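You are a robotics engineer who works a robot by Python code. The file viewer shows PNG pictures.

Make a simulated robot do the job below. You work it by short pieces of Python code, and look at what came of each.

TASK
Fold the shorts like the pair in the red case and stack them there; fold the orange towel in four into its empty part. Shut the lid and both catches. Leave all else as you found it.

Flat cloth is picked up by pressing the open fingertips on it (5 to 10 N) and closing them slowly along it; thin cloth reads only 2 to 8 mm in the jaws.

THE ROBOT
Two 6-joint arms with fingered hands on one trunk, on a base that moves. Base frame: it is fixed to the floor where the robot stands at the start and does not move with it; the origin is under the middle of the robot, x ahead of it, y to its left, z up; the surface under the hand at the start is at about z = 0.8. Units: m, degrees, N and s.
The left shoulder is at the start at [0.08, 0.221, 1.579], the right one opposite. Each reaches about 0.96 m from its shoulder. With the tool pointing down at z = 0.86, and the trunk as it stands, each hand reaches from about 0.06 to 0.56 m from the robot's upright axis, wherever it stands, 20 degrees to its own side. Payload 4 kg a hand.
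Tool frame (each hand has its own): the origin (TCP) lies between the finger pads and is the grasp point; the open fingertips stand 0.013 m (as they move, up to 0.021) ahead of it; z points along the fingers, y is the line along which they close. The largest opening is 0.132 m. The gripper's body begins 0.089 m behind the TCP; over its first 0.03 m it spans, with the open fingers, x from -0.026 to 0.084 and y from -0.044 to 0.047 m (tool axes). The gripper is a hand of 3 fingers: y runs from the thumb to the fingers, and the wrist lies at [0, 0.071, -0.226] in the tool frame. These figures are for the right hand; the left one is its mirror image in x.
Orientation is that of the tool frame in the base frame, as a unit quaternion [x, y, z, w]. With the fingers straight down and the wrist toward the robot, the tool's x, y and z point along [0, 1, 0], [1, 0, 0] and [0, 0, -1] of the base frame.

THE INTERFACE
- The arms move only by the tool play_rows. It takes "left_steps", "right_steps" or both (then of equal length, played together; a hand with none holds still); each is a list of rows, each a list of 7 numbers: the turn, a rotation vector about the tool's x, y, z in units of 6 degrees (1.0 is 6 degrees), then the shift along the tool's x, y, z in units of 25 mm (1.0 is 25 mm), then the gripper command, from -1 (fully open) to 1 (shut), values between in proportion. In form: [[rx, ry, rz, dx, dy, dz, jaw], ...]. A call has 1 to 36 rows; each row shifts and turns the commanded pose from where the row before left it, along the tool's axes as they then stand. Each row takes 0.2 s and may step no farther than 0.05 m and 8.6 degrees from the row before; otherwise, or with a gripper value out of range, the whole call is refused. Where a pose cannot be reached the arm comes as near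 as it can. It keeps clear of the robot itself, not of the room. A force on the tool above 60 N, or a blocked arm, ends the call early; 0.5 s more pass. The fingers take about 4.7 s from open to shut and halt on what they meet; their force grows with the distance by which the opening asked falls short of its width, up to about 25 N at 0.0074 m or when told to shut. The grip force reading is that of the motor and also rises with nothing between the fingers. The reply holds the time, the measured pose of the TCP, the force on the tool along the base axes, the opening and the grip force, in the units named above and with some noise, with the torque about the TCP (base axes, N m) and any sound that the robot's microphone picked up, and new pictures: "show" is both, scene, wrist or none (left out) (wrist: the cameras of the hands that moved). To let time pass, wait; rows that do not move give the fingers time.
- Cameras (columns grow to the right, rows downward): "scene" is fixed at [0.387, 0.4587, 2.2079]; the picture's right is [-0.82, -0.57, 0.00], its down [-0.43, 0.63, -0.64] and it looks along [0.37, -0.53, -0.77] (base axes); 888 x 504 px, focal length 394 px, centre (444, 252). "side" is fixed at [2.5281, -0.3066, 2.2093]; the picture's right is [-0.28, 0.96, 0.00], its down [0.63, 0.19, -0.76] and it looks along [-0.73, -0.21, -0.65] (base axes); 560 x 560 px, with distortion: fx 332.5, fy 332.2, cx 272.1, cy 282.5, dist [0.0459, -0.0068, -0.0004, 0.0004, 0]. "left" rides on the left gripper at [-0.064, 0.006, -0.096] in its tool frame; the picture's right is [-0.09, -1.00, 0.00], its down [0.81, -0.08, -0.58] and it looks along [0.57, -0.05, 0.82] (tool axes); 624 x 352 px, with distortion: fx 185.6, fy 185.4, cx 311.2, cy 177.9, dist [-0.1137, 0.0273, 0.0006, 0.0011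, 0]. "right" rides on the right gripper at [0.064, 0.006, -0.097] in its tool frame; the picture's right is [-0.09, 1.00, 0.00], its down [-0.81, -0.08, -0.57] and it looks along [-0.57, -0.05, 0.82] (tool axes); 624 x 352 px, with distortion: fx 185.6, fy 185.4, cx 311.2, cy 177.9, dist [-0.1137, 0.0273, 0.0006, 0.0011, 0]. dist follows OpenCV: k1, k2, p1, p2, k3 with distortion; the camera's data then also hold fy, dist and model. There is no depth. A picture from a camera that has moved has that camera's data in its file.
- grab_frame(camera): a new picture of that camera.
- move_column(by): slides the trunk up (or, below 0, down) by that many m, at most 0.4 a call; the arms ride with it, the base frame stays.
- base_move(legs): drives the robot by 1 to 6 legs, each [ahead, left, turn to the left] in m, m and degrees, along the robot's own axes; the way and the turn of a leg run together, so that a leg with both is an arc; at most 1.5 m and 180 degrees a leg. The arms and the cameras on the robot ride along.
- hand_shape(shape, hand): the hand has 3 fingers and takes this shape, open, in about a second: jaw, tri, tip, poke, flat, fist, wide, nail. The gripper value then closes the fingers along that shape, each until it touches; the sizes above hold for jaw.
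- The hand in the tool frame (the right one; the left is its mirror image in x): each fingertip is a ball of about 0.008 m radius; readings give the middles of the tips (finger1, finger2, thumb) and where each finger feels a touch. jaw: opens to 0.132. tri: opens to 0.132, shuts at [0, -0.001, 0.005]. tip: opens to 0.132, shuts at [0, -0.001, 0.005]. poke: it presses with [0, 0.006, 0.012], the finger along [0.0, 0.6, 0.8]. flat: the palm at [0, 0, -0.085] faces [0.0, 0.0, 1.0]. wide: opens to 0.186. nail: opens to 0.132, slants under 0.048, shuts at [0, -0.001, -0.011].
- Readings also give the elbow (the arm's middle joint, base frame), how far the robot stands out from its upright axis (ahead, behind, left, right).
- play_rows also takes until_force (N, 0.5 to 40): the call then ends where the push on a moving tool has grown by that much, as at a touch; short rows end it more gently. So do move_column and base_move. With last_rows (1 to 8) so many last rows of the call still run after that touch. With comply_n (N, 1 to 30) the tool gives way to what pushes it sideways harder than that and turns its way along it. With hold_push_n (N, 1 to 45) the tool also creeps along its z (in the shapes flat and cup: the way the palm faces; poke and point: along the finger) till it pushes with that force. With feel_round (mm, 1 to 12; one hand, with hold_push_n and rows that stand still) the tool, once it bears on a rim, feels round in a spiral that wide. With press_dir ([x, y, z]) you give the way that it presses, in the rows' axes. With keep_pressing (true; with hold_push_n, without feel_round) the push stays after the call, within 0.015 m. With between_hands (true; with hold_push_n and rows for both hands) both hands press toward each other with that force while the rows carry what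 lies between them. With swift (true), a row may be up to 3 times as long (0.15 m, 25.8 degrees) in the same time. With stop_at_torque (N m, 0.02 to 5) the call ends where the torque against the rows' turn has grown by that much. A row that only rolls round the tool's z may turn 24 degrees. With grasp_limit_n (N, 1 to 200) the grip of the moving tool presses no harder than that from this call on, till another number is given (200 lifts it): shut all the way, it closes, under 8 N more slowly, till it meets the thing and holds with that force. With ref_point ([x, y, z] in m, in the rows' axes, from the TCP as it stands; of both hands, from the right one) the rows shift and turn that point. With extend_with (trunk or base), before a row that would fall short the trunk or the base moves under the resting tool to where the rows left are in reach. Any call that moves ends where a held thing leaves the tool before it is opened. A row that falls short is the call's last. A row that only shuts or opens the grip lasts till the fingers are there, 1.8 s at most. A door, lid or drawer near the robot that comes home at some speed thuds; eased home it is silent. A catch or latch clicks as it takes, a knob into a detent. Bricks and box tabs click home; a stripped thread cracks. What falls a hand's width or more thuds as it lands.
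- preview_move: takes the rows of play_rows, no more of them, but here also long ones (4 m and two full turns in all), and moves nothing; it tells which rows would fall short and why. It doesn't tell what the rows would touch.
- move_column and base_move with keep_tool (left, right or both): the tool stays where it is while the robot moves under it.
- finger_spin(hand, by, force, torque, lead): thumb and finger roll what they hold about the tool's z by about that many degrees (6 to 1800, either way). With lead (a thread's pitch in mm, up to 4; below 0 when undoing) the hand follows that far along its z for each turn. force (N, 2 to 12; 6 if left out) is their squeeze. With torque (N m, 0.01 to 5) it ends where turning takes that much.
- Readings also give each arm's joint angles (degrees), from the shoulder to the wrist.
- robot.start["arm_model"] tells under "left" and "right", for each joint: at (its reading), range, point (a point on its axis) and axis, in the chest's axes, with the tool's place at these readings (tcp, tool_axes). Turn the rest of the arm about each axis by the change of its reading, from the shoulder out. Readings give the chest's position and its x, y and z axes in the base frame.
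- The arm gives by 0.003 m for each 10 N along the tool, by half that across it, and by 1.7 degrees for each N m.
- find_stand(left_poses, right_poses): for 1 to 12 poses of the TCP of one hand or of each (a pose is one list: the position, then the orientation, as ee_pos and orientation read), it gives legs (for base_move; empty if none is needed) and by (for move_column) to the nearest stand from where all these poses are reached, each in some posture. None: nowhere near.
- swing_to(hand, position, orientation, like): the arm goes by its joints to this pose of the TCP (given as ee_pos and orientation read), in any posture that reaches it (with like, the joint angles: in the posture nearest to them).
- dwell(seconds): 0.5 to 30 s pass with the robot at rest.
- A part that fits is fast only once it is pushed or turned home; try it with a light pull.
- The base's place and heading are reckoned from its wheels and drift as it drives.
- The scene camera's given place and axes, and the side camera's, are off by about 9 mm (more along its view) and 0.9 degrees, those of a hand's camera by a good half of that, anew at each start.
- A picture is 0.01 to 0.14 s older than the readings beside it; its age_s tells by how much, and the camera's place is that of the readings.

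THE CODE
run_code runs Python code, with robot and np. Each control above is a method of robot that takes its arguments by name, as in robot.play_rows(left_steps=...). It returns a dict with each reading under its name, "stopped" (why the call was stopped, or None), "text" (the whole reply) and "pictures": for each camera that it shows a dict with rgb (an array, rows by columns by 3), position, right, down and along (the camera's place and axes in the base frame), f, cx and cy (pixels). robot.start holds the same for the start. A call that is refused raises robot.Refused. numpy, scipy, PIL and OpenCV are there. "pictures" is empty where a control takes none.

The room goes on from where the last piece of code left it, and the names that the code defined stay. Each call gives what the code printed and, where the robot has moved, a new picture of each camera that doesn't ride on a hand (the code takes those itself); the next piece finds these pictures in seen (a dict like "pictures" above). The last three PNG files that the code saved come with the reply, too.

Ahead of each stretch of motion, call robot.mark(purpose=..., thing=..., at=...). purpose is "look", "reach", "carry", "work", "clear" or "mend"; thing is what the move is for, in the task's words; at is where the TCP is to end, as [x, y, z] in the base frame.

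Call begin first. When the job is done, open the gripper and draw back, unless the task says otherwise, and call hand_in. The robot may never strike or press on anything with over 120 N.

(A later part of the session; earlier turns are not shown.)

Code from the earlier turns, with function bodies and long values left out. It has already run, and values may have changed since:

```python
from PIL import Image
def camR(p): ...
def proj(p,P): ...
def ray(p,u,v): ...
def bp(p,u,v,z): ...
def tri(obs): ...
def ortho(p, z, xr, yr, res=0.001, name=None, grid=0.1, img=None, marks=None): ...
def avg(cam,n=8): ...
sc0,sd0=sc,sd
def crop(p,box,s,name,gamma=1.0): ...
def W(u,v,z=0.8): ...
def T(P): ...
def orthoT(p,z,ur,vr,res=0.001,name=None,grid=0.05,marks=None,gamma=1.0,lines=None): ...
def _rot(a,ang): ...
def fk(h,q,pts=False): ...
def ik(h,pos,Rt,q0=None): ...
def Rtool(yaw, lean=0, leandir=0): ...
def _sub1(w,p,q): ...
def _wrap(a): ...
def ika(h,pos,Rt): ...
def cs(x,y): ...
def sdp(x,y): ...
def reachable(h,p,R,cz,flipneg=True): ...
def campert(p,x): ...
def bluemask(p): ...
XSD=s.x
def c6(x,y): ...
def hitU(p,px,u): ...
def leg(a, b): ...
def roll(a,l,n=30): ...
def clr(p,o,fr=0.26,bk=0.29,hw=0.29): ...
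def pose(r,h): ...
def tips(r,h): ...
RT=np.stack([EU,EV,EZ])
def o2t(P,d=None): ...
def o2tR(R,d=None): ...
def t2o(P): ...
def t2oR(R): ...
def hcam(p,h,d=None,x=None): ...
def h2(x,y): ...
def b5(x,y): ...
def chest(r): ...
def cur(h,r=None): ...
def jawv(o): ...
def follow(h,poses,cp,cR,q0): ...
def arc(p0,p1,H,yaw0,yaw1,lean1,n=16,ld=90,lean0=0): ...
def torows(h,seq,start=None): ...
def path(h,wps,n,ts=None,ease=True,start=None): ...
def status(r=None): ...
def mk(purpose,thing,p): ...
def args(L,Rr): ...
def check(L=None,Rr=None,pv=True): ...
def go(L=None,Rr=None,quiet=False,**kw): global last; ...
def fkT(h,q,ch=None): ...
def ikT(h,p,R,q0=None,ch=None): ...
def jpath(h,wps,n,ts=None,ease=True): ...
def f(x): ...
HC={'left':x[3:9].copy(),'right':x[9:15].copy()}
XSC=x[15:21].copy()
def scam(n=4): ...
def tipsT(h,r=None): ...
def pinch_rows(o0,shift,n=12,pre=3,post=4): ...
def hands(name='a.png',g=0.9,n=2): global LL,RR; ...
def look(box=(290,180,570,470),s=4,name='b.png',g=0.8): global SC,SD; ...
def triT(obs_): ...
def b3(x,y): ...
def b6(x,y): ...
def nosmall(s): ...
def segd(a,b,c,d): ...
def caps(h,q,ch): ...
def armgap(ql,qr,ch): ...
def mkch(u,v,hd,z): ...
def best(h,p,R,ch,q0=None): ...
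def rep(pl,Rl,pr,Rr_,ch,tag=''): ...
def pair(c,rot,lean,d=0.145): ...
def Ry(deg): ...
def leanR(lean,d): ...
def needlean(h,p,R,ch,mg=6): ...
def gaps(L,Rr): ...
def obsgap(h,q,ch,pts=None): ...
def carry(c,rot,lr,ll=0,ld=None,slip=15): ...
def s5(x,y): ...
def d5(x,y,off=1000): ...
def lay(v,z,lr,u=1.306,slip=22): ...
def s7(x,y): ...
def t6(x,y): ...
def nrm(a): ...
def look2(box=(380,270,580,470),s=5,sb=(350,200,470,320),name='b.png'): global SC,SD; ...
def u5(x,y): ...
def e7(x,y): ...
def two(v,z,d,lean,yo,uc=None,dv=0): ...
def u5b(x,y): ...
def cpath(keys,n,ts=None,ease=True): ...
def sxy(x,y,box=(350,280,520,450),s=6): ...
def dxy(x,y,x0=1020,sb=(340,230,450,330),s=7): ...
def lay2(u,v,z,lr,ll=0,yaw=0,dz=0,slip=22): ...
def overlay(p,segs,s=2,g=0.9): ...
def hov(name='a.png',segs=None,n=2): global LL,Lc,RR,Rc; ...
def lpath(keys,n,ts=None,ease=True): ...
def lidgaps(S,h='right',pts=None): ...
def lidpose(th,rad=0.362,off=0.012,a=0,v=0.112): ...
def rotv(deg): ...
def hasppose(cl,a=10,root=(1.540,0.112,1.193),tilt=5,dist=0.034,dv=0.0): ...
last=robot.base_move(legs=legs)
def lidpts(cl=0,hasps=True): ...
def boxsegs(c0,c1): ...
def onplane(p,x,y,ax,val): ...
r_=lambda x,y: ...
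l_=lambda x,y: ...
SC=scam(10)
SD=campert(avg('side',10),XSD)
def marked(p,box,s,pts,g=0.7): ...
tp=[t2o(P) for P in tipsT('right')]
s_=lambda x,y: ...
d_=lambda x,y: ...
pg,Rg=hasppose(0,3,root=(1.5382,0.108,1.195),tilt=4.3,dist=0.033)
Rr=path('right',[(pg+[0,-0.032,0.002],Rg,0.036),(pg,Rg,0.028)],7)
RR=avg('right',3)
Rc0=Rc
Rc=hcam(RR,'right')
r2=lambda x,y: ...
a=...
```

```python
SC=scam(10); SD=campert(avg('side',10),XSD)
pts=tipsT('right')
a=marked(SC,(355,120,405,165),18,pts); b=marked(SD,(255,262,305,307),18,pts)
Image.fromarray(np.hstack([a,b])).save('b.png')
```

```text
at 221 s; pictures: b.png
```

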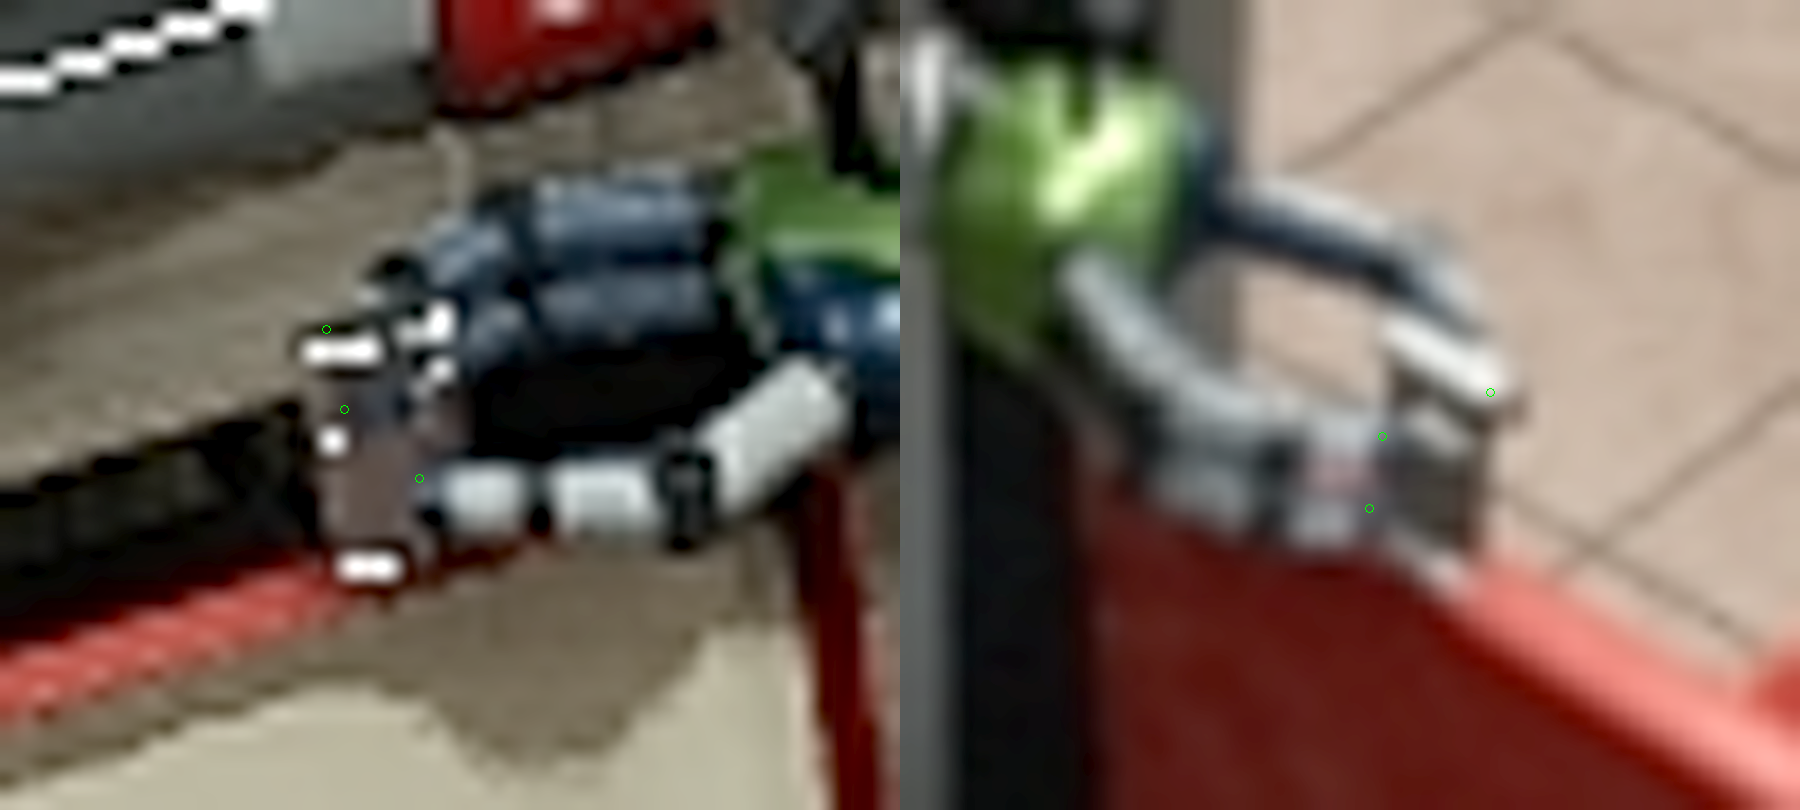

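```python
pg2=pg+[0,0.0075,-0.001]
Rr=[(pg+[0,0.003,0],Rg,0.021),(pg+[0,0.006,-0.001],Rg,0.016),(pg2,Rg,0.012),(pg2,Rg,0.0),(pg2,Rg,0.0),(pg2,Rg,0.0)]
mk('reach','lid of the red case',pg2)
go(None,Rr); print(last['right_ft_torque'],last['right_fingertips'])
RR=avg('right',3); crop(RR,(230,60,410,260),6,'a.png',1.2)
```

```text
t=223.3 stopped=None
left T[0.9645 0.1691 0.9653] y[-0.91  0.26 -0.32] z[ 0.37  0.16 -0.91] F[-0.4  0.7  1.4] open 0.0000 gf 3.1 q[7.2, 13.1, 0.0, 70.3, 58.9, -97.4, 61.7]
right T[1.5356 0.1161 1.2273] y[ 1.   -0.    0.08] z[ 0.01  1.   -0.06] F[-1.2  3.6  0.9] open 0.0010 gf 24.8 q[59.5, -8.6, 0.0, 111.4, 86.4, -98.1, 10.7]
left_mean force: [-0.21, 0.83, 1.63]
right_mean force: [0.16, 3.41, 0.79]
right_touch: [[0.0112, 0.0048, 0.0082], [-0.0104, 0.0025, 0.0056], [0.0008, 0.0004, 0.0028]]
right joints allow a turn about the tool's z of: [150.0, -180.0]
[0.04, -0.07, -0.3] [[0.0123, 0.0065, 0.004], [-0.0117, 0.0082, 0.0054], [-0.0002, -0.0058, 0.003]]
at 223 s; pictures: scene, side, a.png
```

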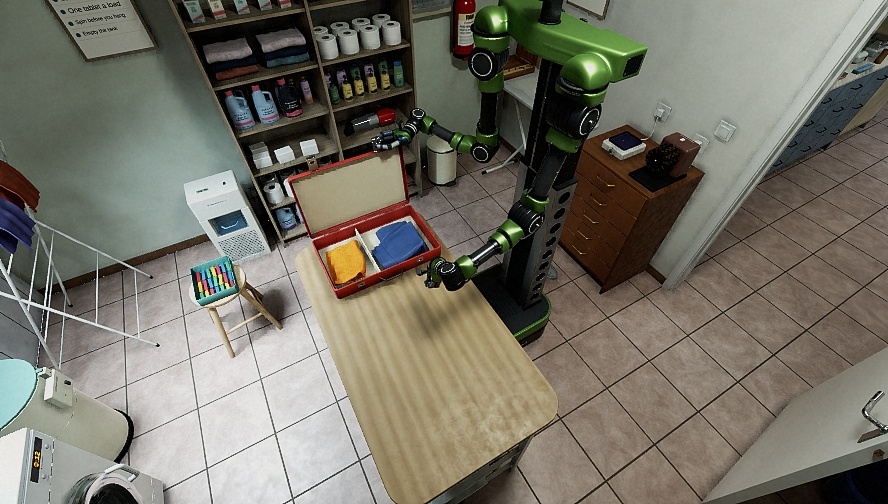

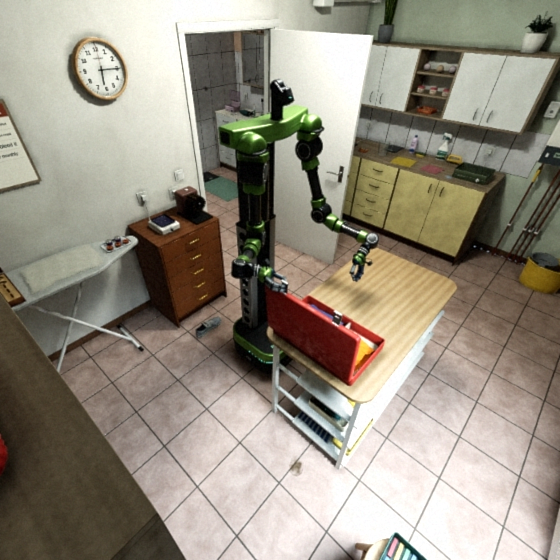

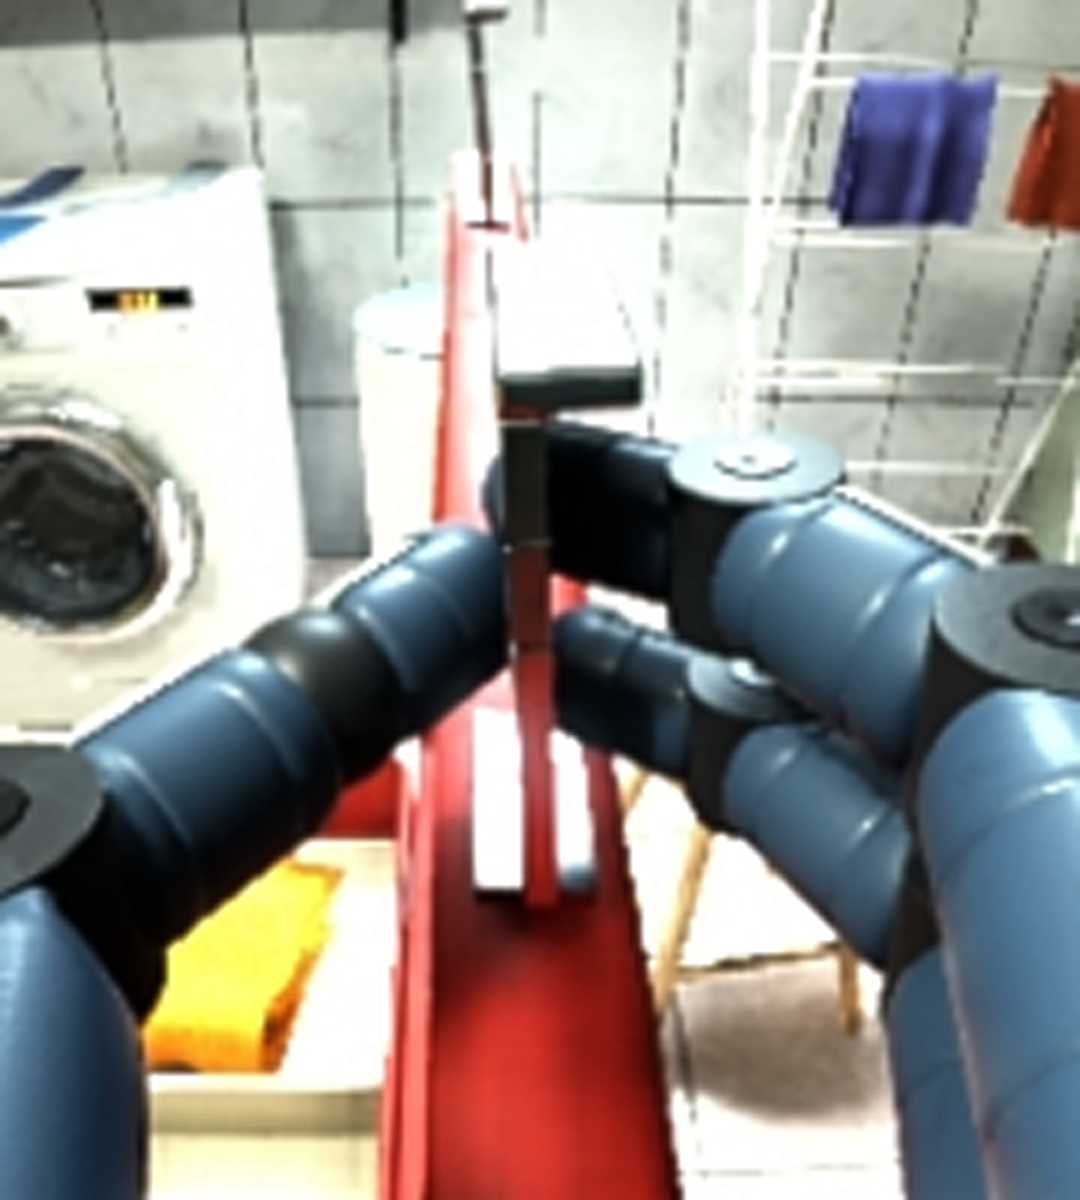

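```python
HG=np.array([1.492,0.112,0.867])
P0,R00=cur('right')
def arc(c0,c1,n,ease=True,dr=0.0):
    p,R=cur('right'); t=np.linspace(0,1,n+1)[1:]
    if ease: t=0.5*t+0.5*(1-np.cos(np.pi*t))/2
    out=[]
    for k in t:
        Q=rotv((c1-c0)*k); d=Q@(p-HG); rr=np.array([d[0],0,d[2]]); rr/=np.linalg.norm(rr)
        out.append((HG+d+dr*k*rr,Q@R,0.0))
    return out
def radial():
    p,R=cur('right'); d=p-HG; rr=np.array([d[0],0,d[2]]); n=np.linalg.norm(rr); rr/=n; F=RT@np.array(last['right_force']); tt=np.array([-rr[2],0,rr[0]])
    print('angle %.1f radius %.4f Frad %.1f Ftan(closing+) %.1f Fv %.1f'%(np.degrees(np.arctan2(rr[2],-rr[0])),n,F@rr,F@tt,F[1]),'torque',(RT@np.array(last['right_ft_torque'])).round(2))
radial()
Rr=arc(0,45,18); check(None,Rr)
mk('work','lid of the red case',Rr[-1][0])
go(None,Rr); radial()
hands('a.png'); look2((280,150,450,320),6,(260,270,400,400))
```

```text
angle 96.9 radius 0.3629 Frad 0.8 Ftan(closing+) 1.3 Fv 3.6 torque [ 0.07 -0.05 -0.3 ]
right margin [18, 19, 21, 22, 25, 24, 22, 21, 20, 19, 19, 19, 19, 20, 21, 22, 23, 24] maxstep mm 20 deg 3.2 dq 6.0 qend [ -7. -31.   0. 123.  25. -36.  19.]
right hand would fall short: row 10, 11, 12, 13, 14, 15, 16, 17, 18 (row 10: the arm would meet the robot's body; short by 0.02 m and 3.0 degrees; another posture of the arm reaches the last pose; with extend_with the robot looks for a place from which the rows are in reach)
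t=225.9 stopped=None
left T[0.9649 0.1695 0.9657] y[-0.91  0.26 -0.32] z[ 0.37  0.16 -0.91] F[-0.6  0.6  1.7] open 0.0000 gf 3.4 q[7.2, 13.2, 0.0, 70.2, 58.9, -97.4, 61.7]
right T[1.3969 0.1149 1.2161] y[ 0.89 -0.01  0.45] z[ 0.03  1.   -0.05] F[-0.  -0.4 -9.2] open 0.0014 gf 25.0 q[37.0, -26.3, 0.0, 127.4, 67.2, -75.6, -2.1]
right_touch: [[0.0126, 0.0041, 0.0095], [-0.0116, 0.0036, 0.0052], [-0.0001, -0.0013, 0.0029]]
right hand out of reach, approached as far as the arm can: row 10 (row 10: the arm would meet the robot's body; short by 0.02 m and 3.0 degrees)
right joints allow a turn about the tool's z of: [40.0, 0.0]
angle 74.8 radius 0.3618 Frad -8.9 Ftan(closing+) 2.4 Fv -0.4 torque [ 0.05  0.01 -0.35]
at 226 s; pictures: scene, side, a.png, b.png
```

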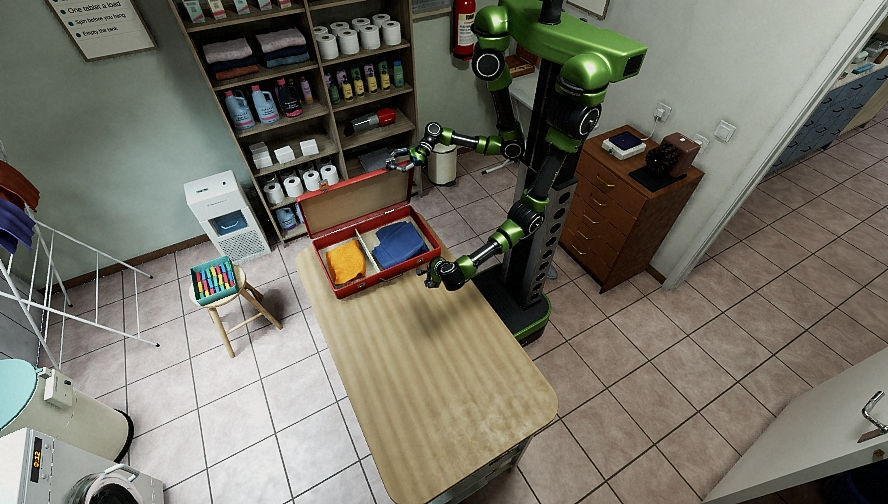

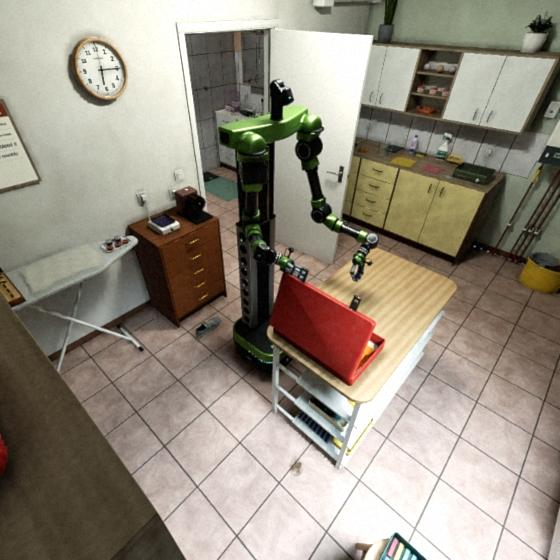

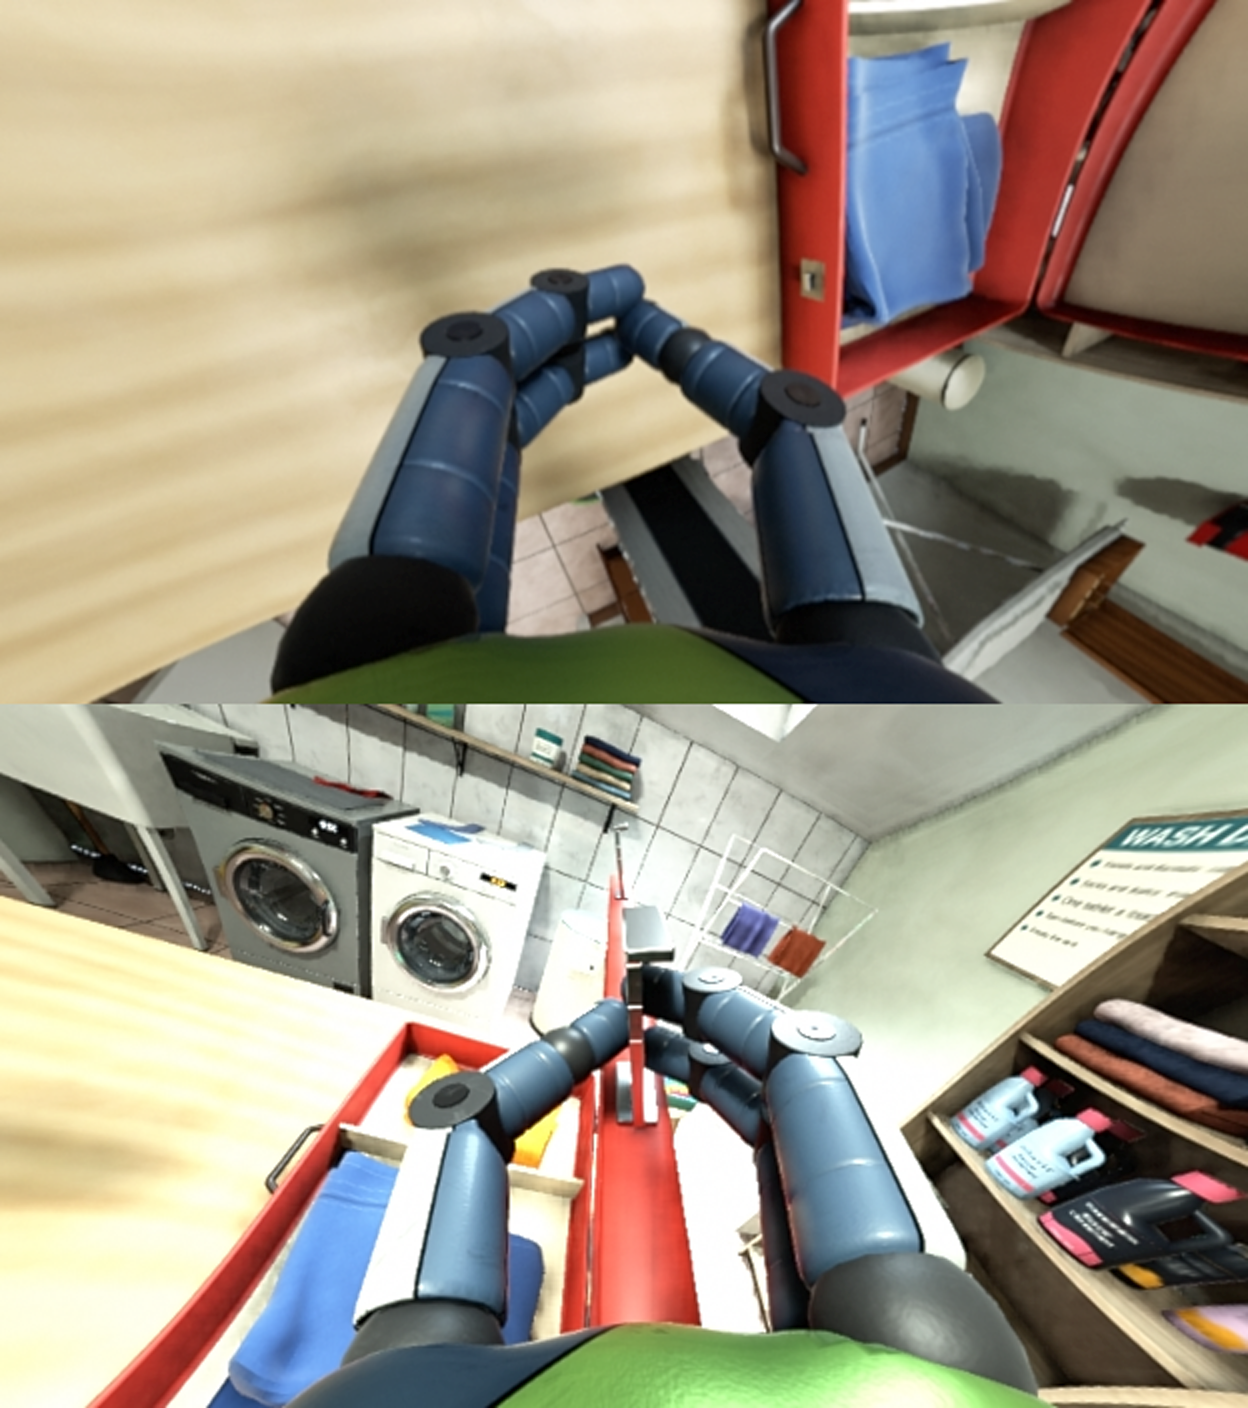

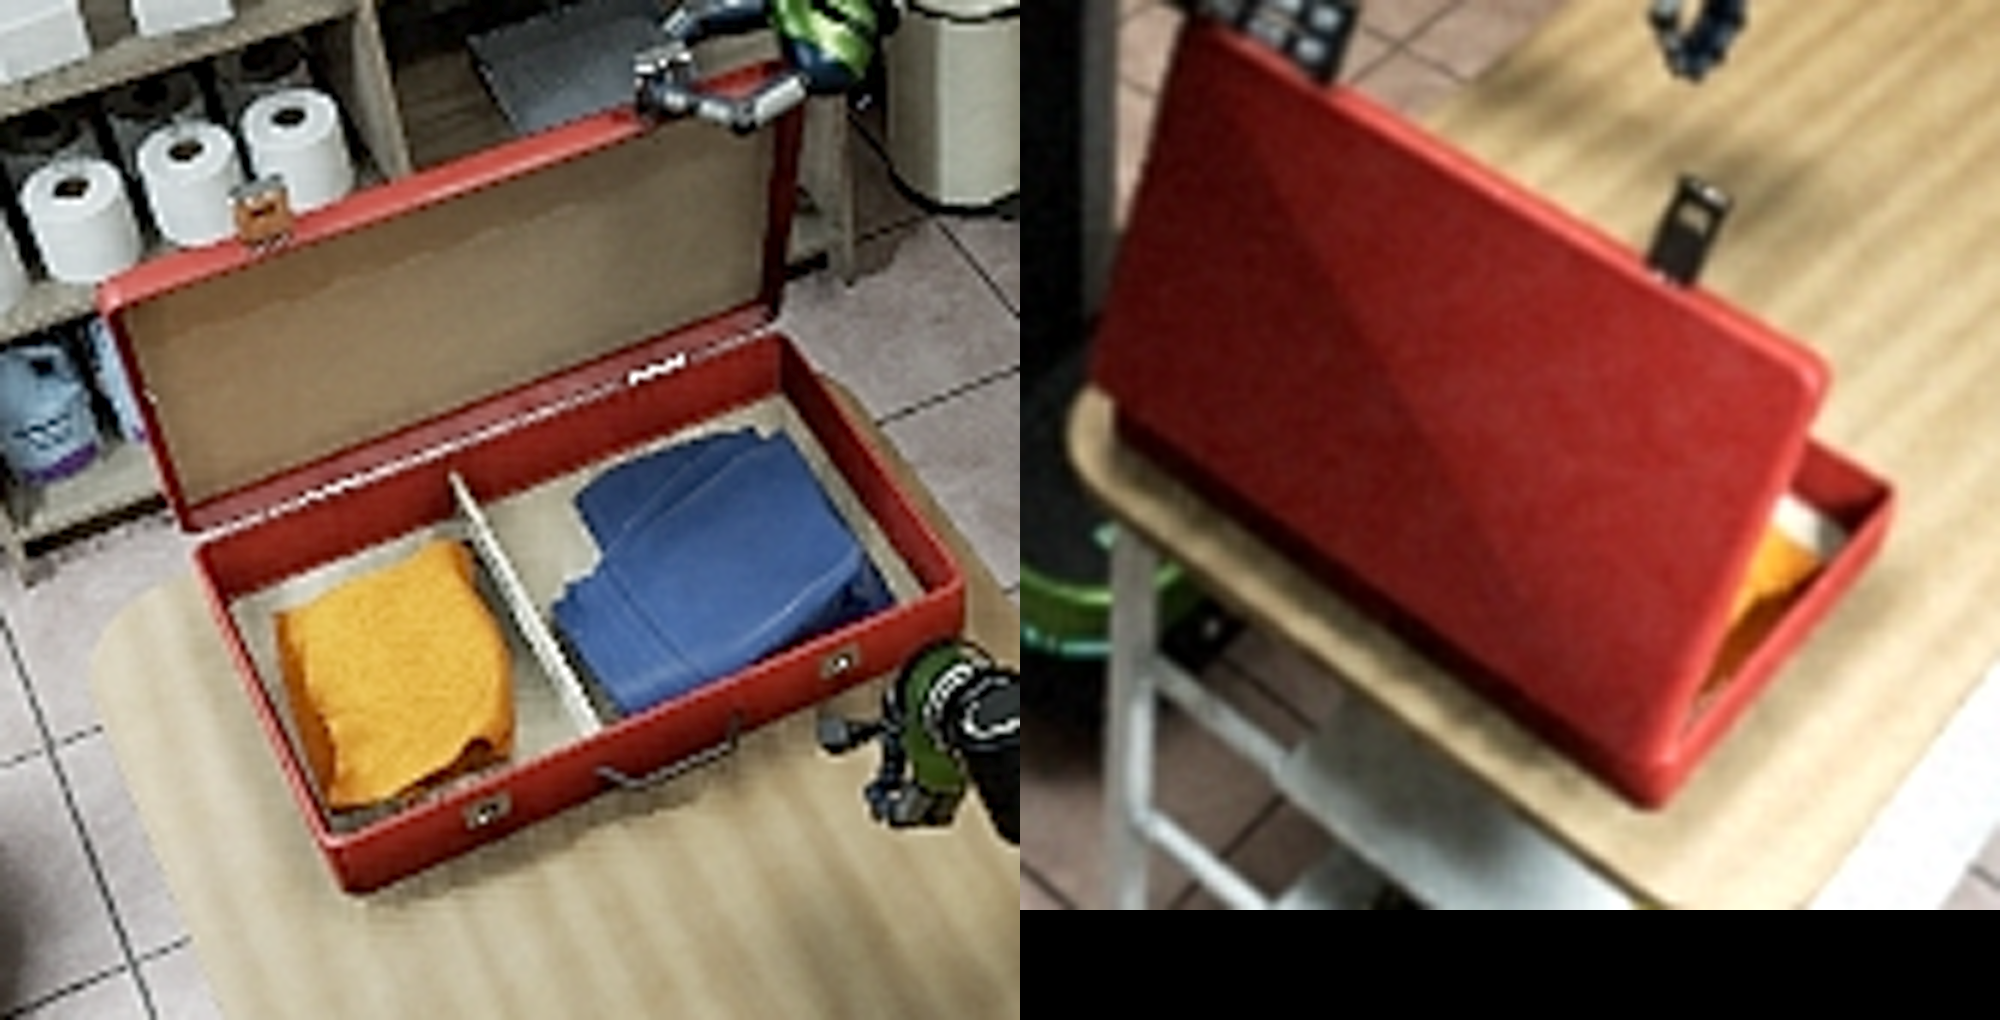

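```python
HG=np.array([1.495,0.112,0.867])
S=arc(0,74.5,24,ease=False)
for du,dv,dz in [(0,0,0),(0,0.03,0),(0,0.05,0),(0,0.07,0),(0,0.05,0.04),(0,0.07,0.04),(0,0.09,0.06),(0.04,0.04,0),(0.04,0.06,0),(-0.04,0.04,0),(0.08,0.05,0),(-0.08,0.02,0)]:
    o=np.array([du,dv,dz]); p,R=cur('right')
    S2=[(p+o,R,0)]+[(a+o,b,c) for a,b,c in S]
    t=robot.preview_move(right_steps=torows('right',S2))['text']
    print((du,dv,dz),' | '.join(l for l in t.split('\n') if 'fingertips at' not in l)[:260])
```

```text
(0, 0, 0) right hand would fall short: row 2, 3, 4, 5, 6, 7, 8, 9, 10, 11, 12, 13, 14, 15, 16, 17, 18, 19, 20, 21, 22, 23, 24, 25 (row 2: the arm would meet the robot's body; short by 0.02 m and 3.0 degrees; another posture of the arm reaches the last pose; with extend_
(0, 0.03, 0) every row is in reach
(0, 0.05, 0) every row is in reach
(0, 0.07, 0) right hand would fall short: row 25 (row 25: the arm is stretched; short by 0.009 m and 1.0 degrees; the last pose is in reach with the trunk moved by -0.1 m; with extend_with the robot looks for a place from which the rows are in reach)
(0, 0.05, 0.04) every row is in reach
(0, 0.07, 0.04) every row is in reach
(0, 0.09, 0.06) every row is in reach
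(0.04, 0.04, 0) every row is in reach
(0.04, 0.06, 0) every row is in reach
(-0.04, 0.04, 0) right hand would fall short: row 25 (row 25: the arm is stretched; short by 0.013 m and 2.0 degrees; the last pose is in reach with the trunk moved by -0.1 m; with extend_with the robot looks for a place from which the rows are in reach)
(0.08, 0.05, 0) every row is in reach
(-0.08, 0.02, 0) right hand would fall short: row 1, 2, 3, 4, 5, 6, 7, 8, 9, 10, 11, 12, 13, 14, 15, 16, 17, 18, 19, 20, 21, 22, 23, 24, 25 (row 1: the arm would meet the robot's body; short by 0.081 m and 0.0 degrees; the last pose is in reach with the trunk moved by -0.1 m;
at 226 s; pictures: scene, side
```

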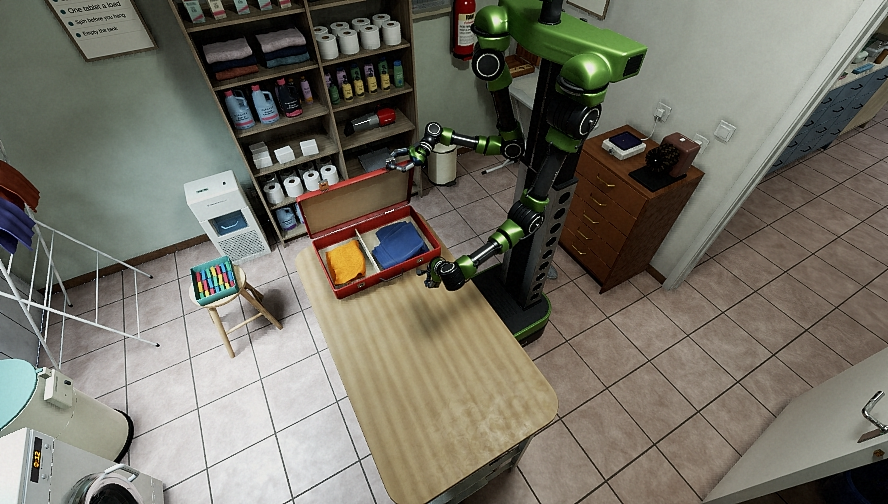

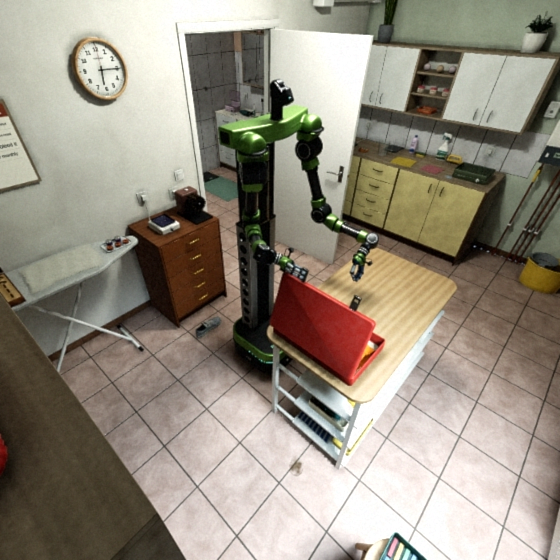

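```python
mk('work','lid of the red case',cur('right')[0])
last=robot.base_move(legs=[[-0.048,0.015,0]],keep_tool='right'); status(); radial(); print(chest(last)[0])
Rr=arc(0,48,18); check(None,Rr)
S=arc(0,74.5,24,ease=False); check(None,S)
```

```text
t=227.9 stopped=None
left T[0.9513 0.1219 0.9652] y[-0.91  0.26 -0.32] z[ 0.37  0.16 -0.91] F[-0.9 -0.9  1. ] open 0.0000 gf 3.2 q[7.2, 13.2, 0.0, 70.2, 58.9, -97.3, 61.7]
right T[1.3969 0.1163 1.2173] y[ 0.9  -0.01  0.44] z[ 0.03  1.   -0.04] F[-1.3  0.2 -7.7] open 0.0010 gf 25.0 q[33.4, -18.4, 0.0, 122.0, 65.6, -73.3, 1.7]
right_touch: [[0.0127, 0.004, 0.0092], [-0.0107, 0.0014, 0.0033], [-0.0001, -0.0009, 0.0023]]
angle 74.4 radius 0.3638 Frad -7.1 Ftan(closing+) 3.3 Fv 0.2 torque [ 0.1   0.02 -0.29]
[ 1.10112124 -0.41840265  1.5834    ]
right margin [25, 24, 24, 24, 24, 25, 26, 28, 30, 32, 35, 38, 41, 44, 48, 49, 50, 51] maxstep mm 22 deg 3.4 dq 9.0 qend [-30. -15.   0.  92. -34. -33.  65.]
every row is in reach
right margin [25, 24, 24, 25, 25, 27, 28, 30, 32, 35, 38, 41, 45, 49, 50, 52, 54, 57, 59, 62, 57, 48, 37, -99] maxstep mm 20 deg 3.1 dq 12.0 qend [-41.   8.   0.  39. -79. -39. 105.]
every row is in reach
at 228 s; pictures: scene, side
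```

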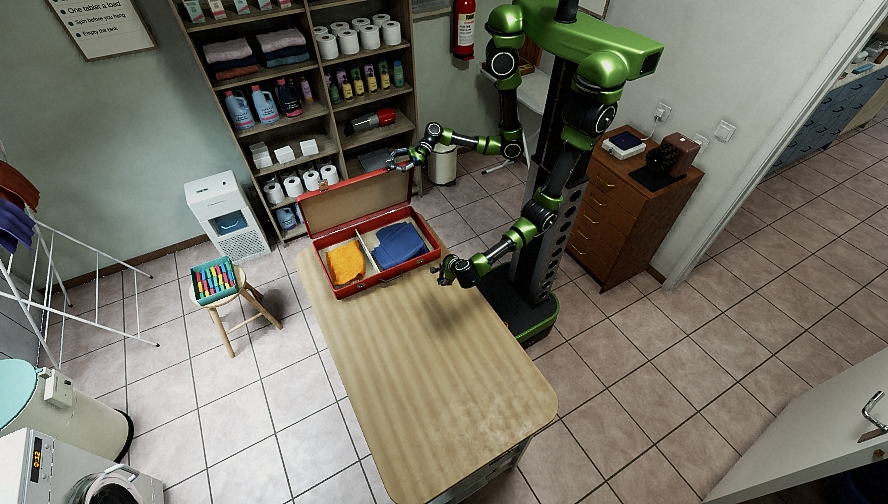

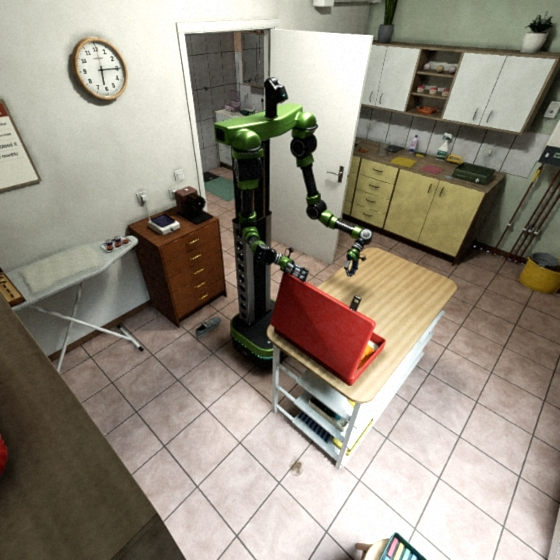

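```python
SC=scam(6); SD=campert(avg('side',6),XSD)
c=orthoT(SC,0.864,(1.1,1.55),(-0.03,0.58),0.0007,None,0.05,gamma=0.7)
d=orthoT(campert(sc0,XSC),0.864,(1.1,1.55),(-0.03,0.58),0.0007,None,0.05,gamma=0.7)
Image.fromarray(np.hstack([c,d])).save('b.png'); hov('a.png')
```

```text
at 228 s; pictures: b.png, a.png
```

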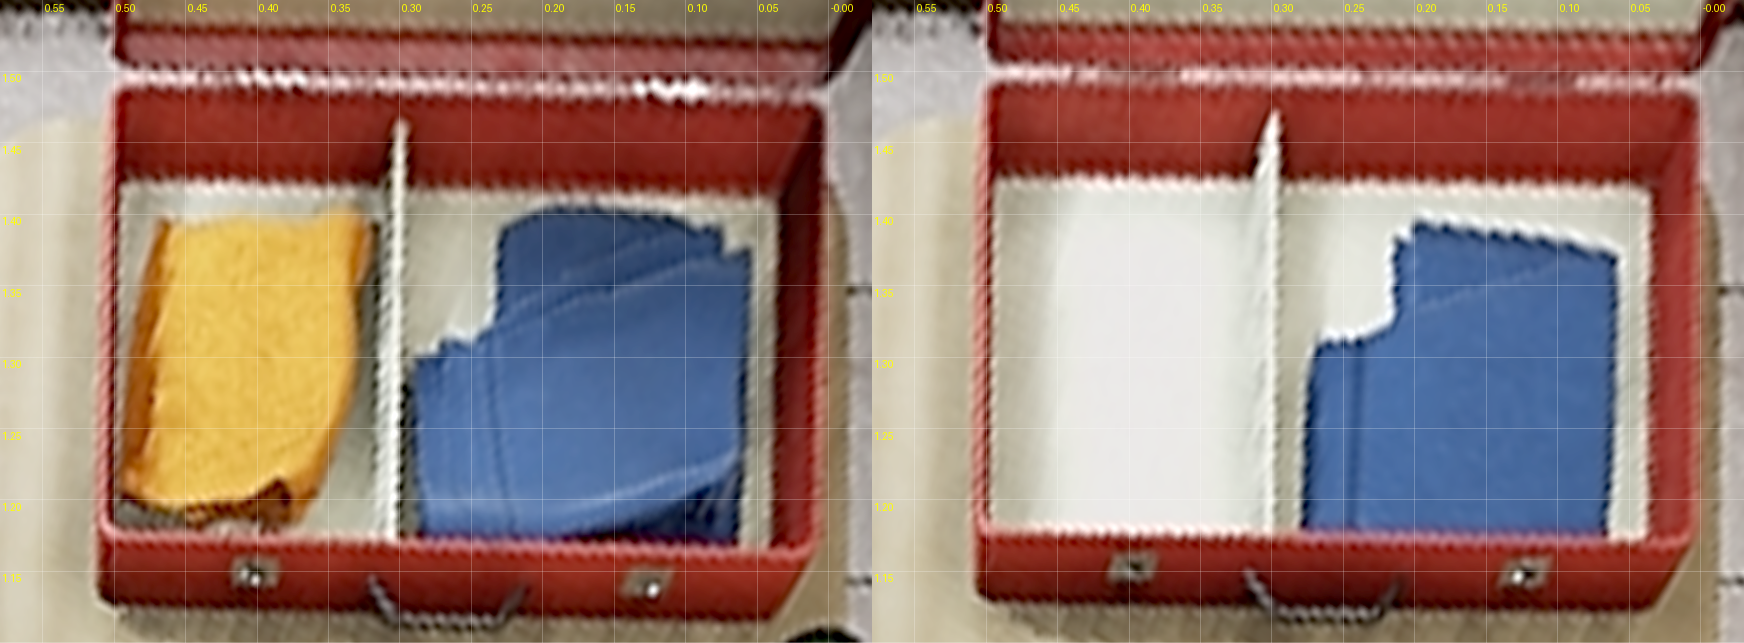

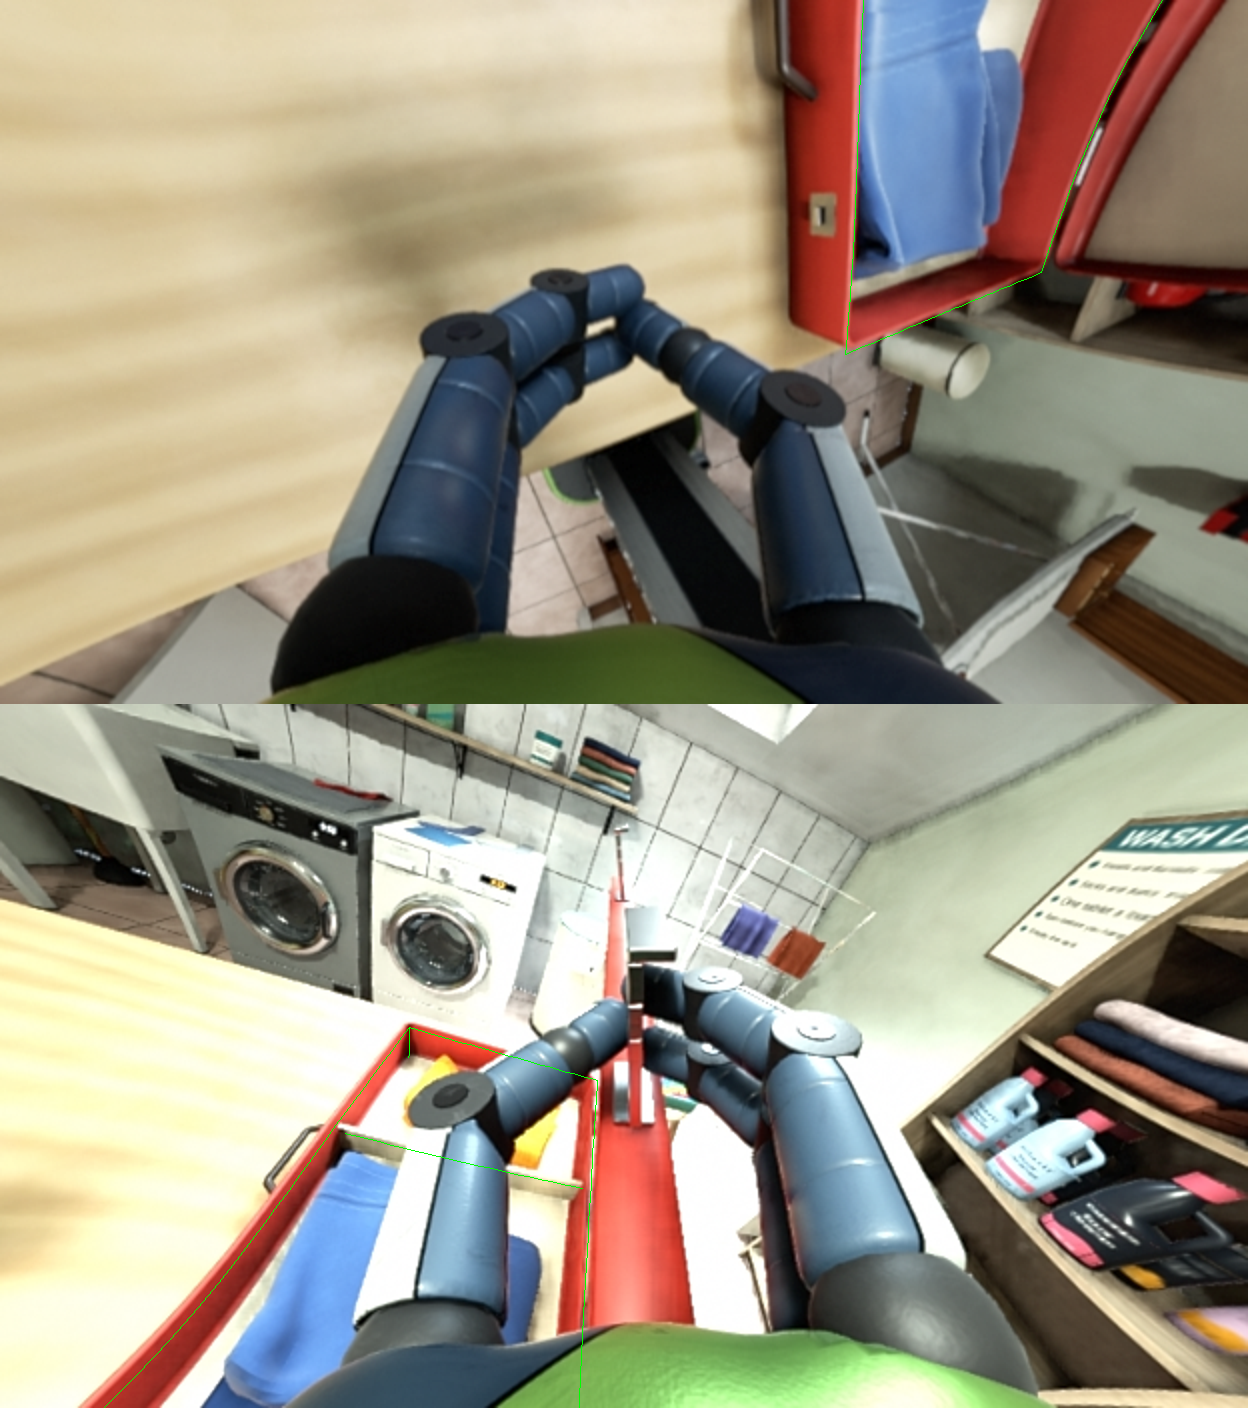

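```python
HG=np.array([1.489,0.112,0.867])
def arc(c0,c1,n,ease=True,dr=0.0):
    p,R=cur('right'); t=np.linspace(0,1,n+1)[1:]
    if ease: t=0.5*t+0.5*(1-np.cos(np.pi*t))/2
    out=[]
    for k in t:
        Q=rotv((c1-c0)*k); d=Q@(p-HG); rr=np.array([d[0],0,d[2]]); rr/=np.linalg.norm(rr)
        out.append((HG+d+dr*min(1,4*k)*rr,Q@R,0.0))
    return out
radial()
Rr=arc(0,45,20,dr=-0.0025)
t=robot.preview_move(right_steps=torows('right',Rr))['text']; assert 'every row is in reach' in t,t
mk('work','lid of the red case',Rr[-1][0])
go(None,Rr); radial(); hov('a.png')
```

```text
angle 75.3 radius 0.3622 Frad -7.1 Ftan(closing+) 3.2 Fv 0.2 torque [ 0.1   0.02 -0.29]
t=232.4 stopped=None
left T[0.9507 0.1214 0.9653] y[-0.91  0.26 -0.32] z[ 0.37  0.16 -0.91] F[-1.  -0.9  1.2] open 0.0000 gf 2.9 q[7.2, 13.1, 0.0, 70.3, 58.9, -97.4, 61.7]
right T[1.1779 0.1158 1.0497] y[ 0.32 -0.02  0.95] z[0.05 1.   0.  ] F[ 0.8  2.5 -3.7] open 0.0010 gf 24.5 q[-28.3, -17.1, 0.0, 97.2, -28.3, -32.1, 59.6]
right_touch: [[0.0125, 0.0035, 0.009], [-0.011, 0.0022, 0.0039], [-0.0003, -0.0019, 0.0034]]
right joints allow a turn about the tool's z of: [20.0, -210.0]
angle 30.4 radius 0.3608 Frad -2.6 Ftan(closing+) 2.8 Fv 2.5 torque [ 0.12 -0.01 -0.27]
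at 232 s; pictures: scene, side, a.png
```

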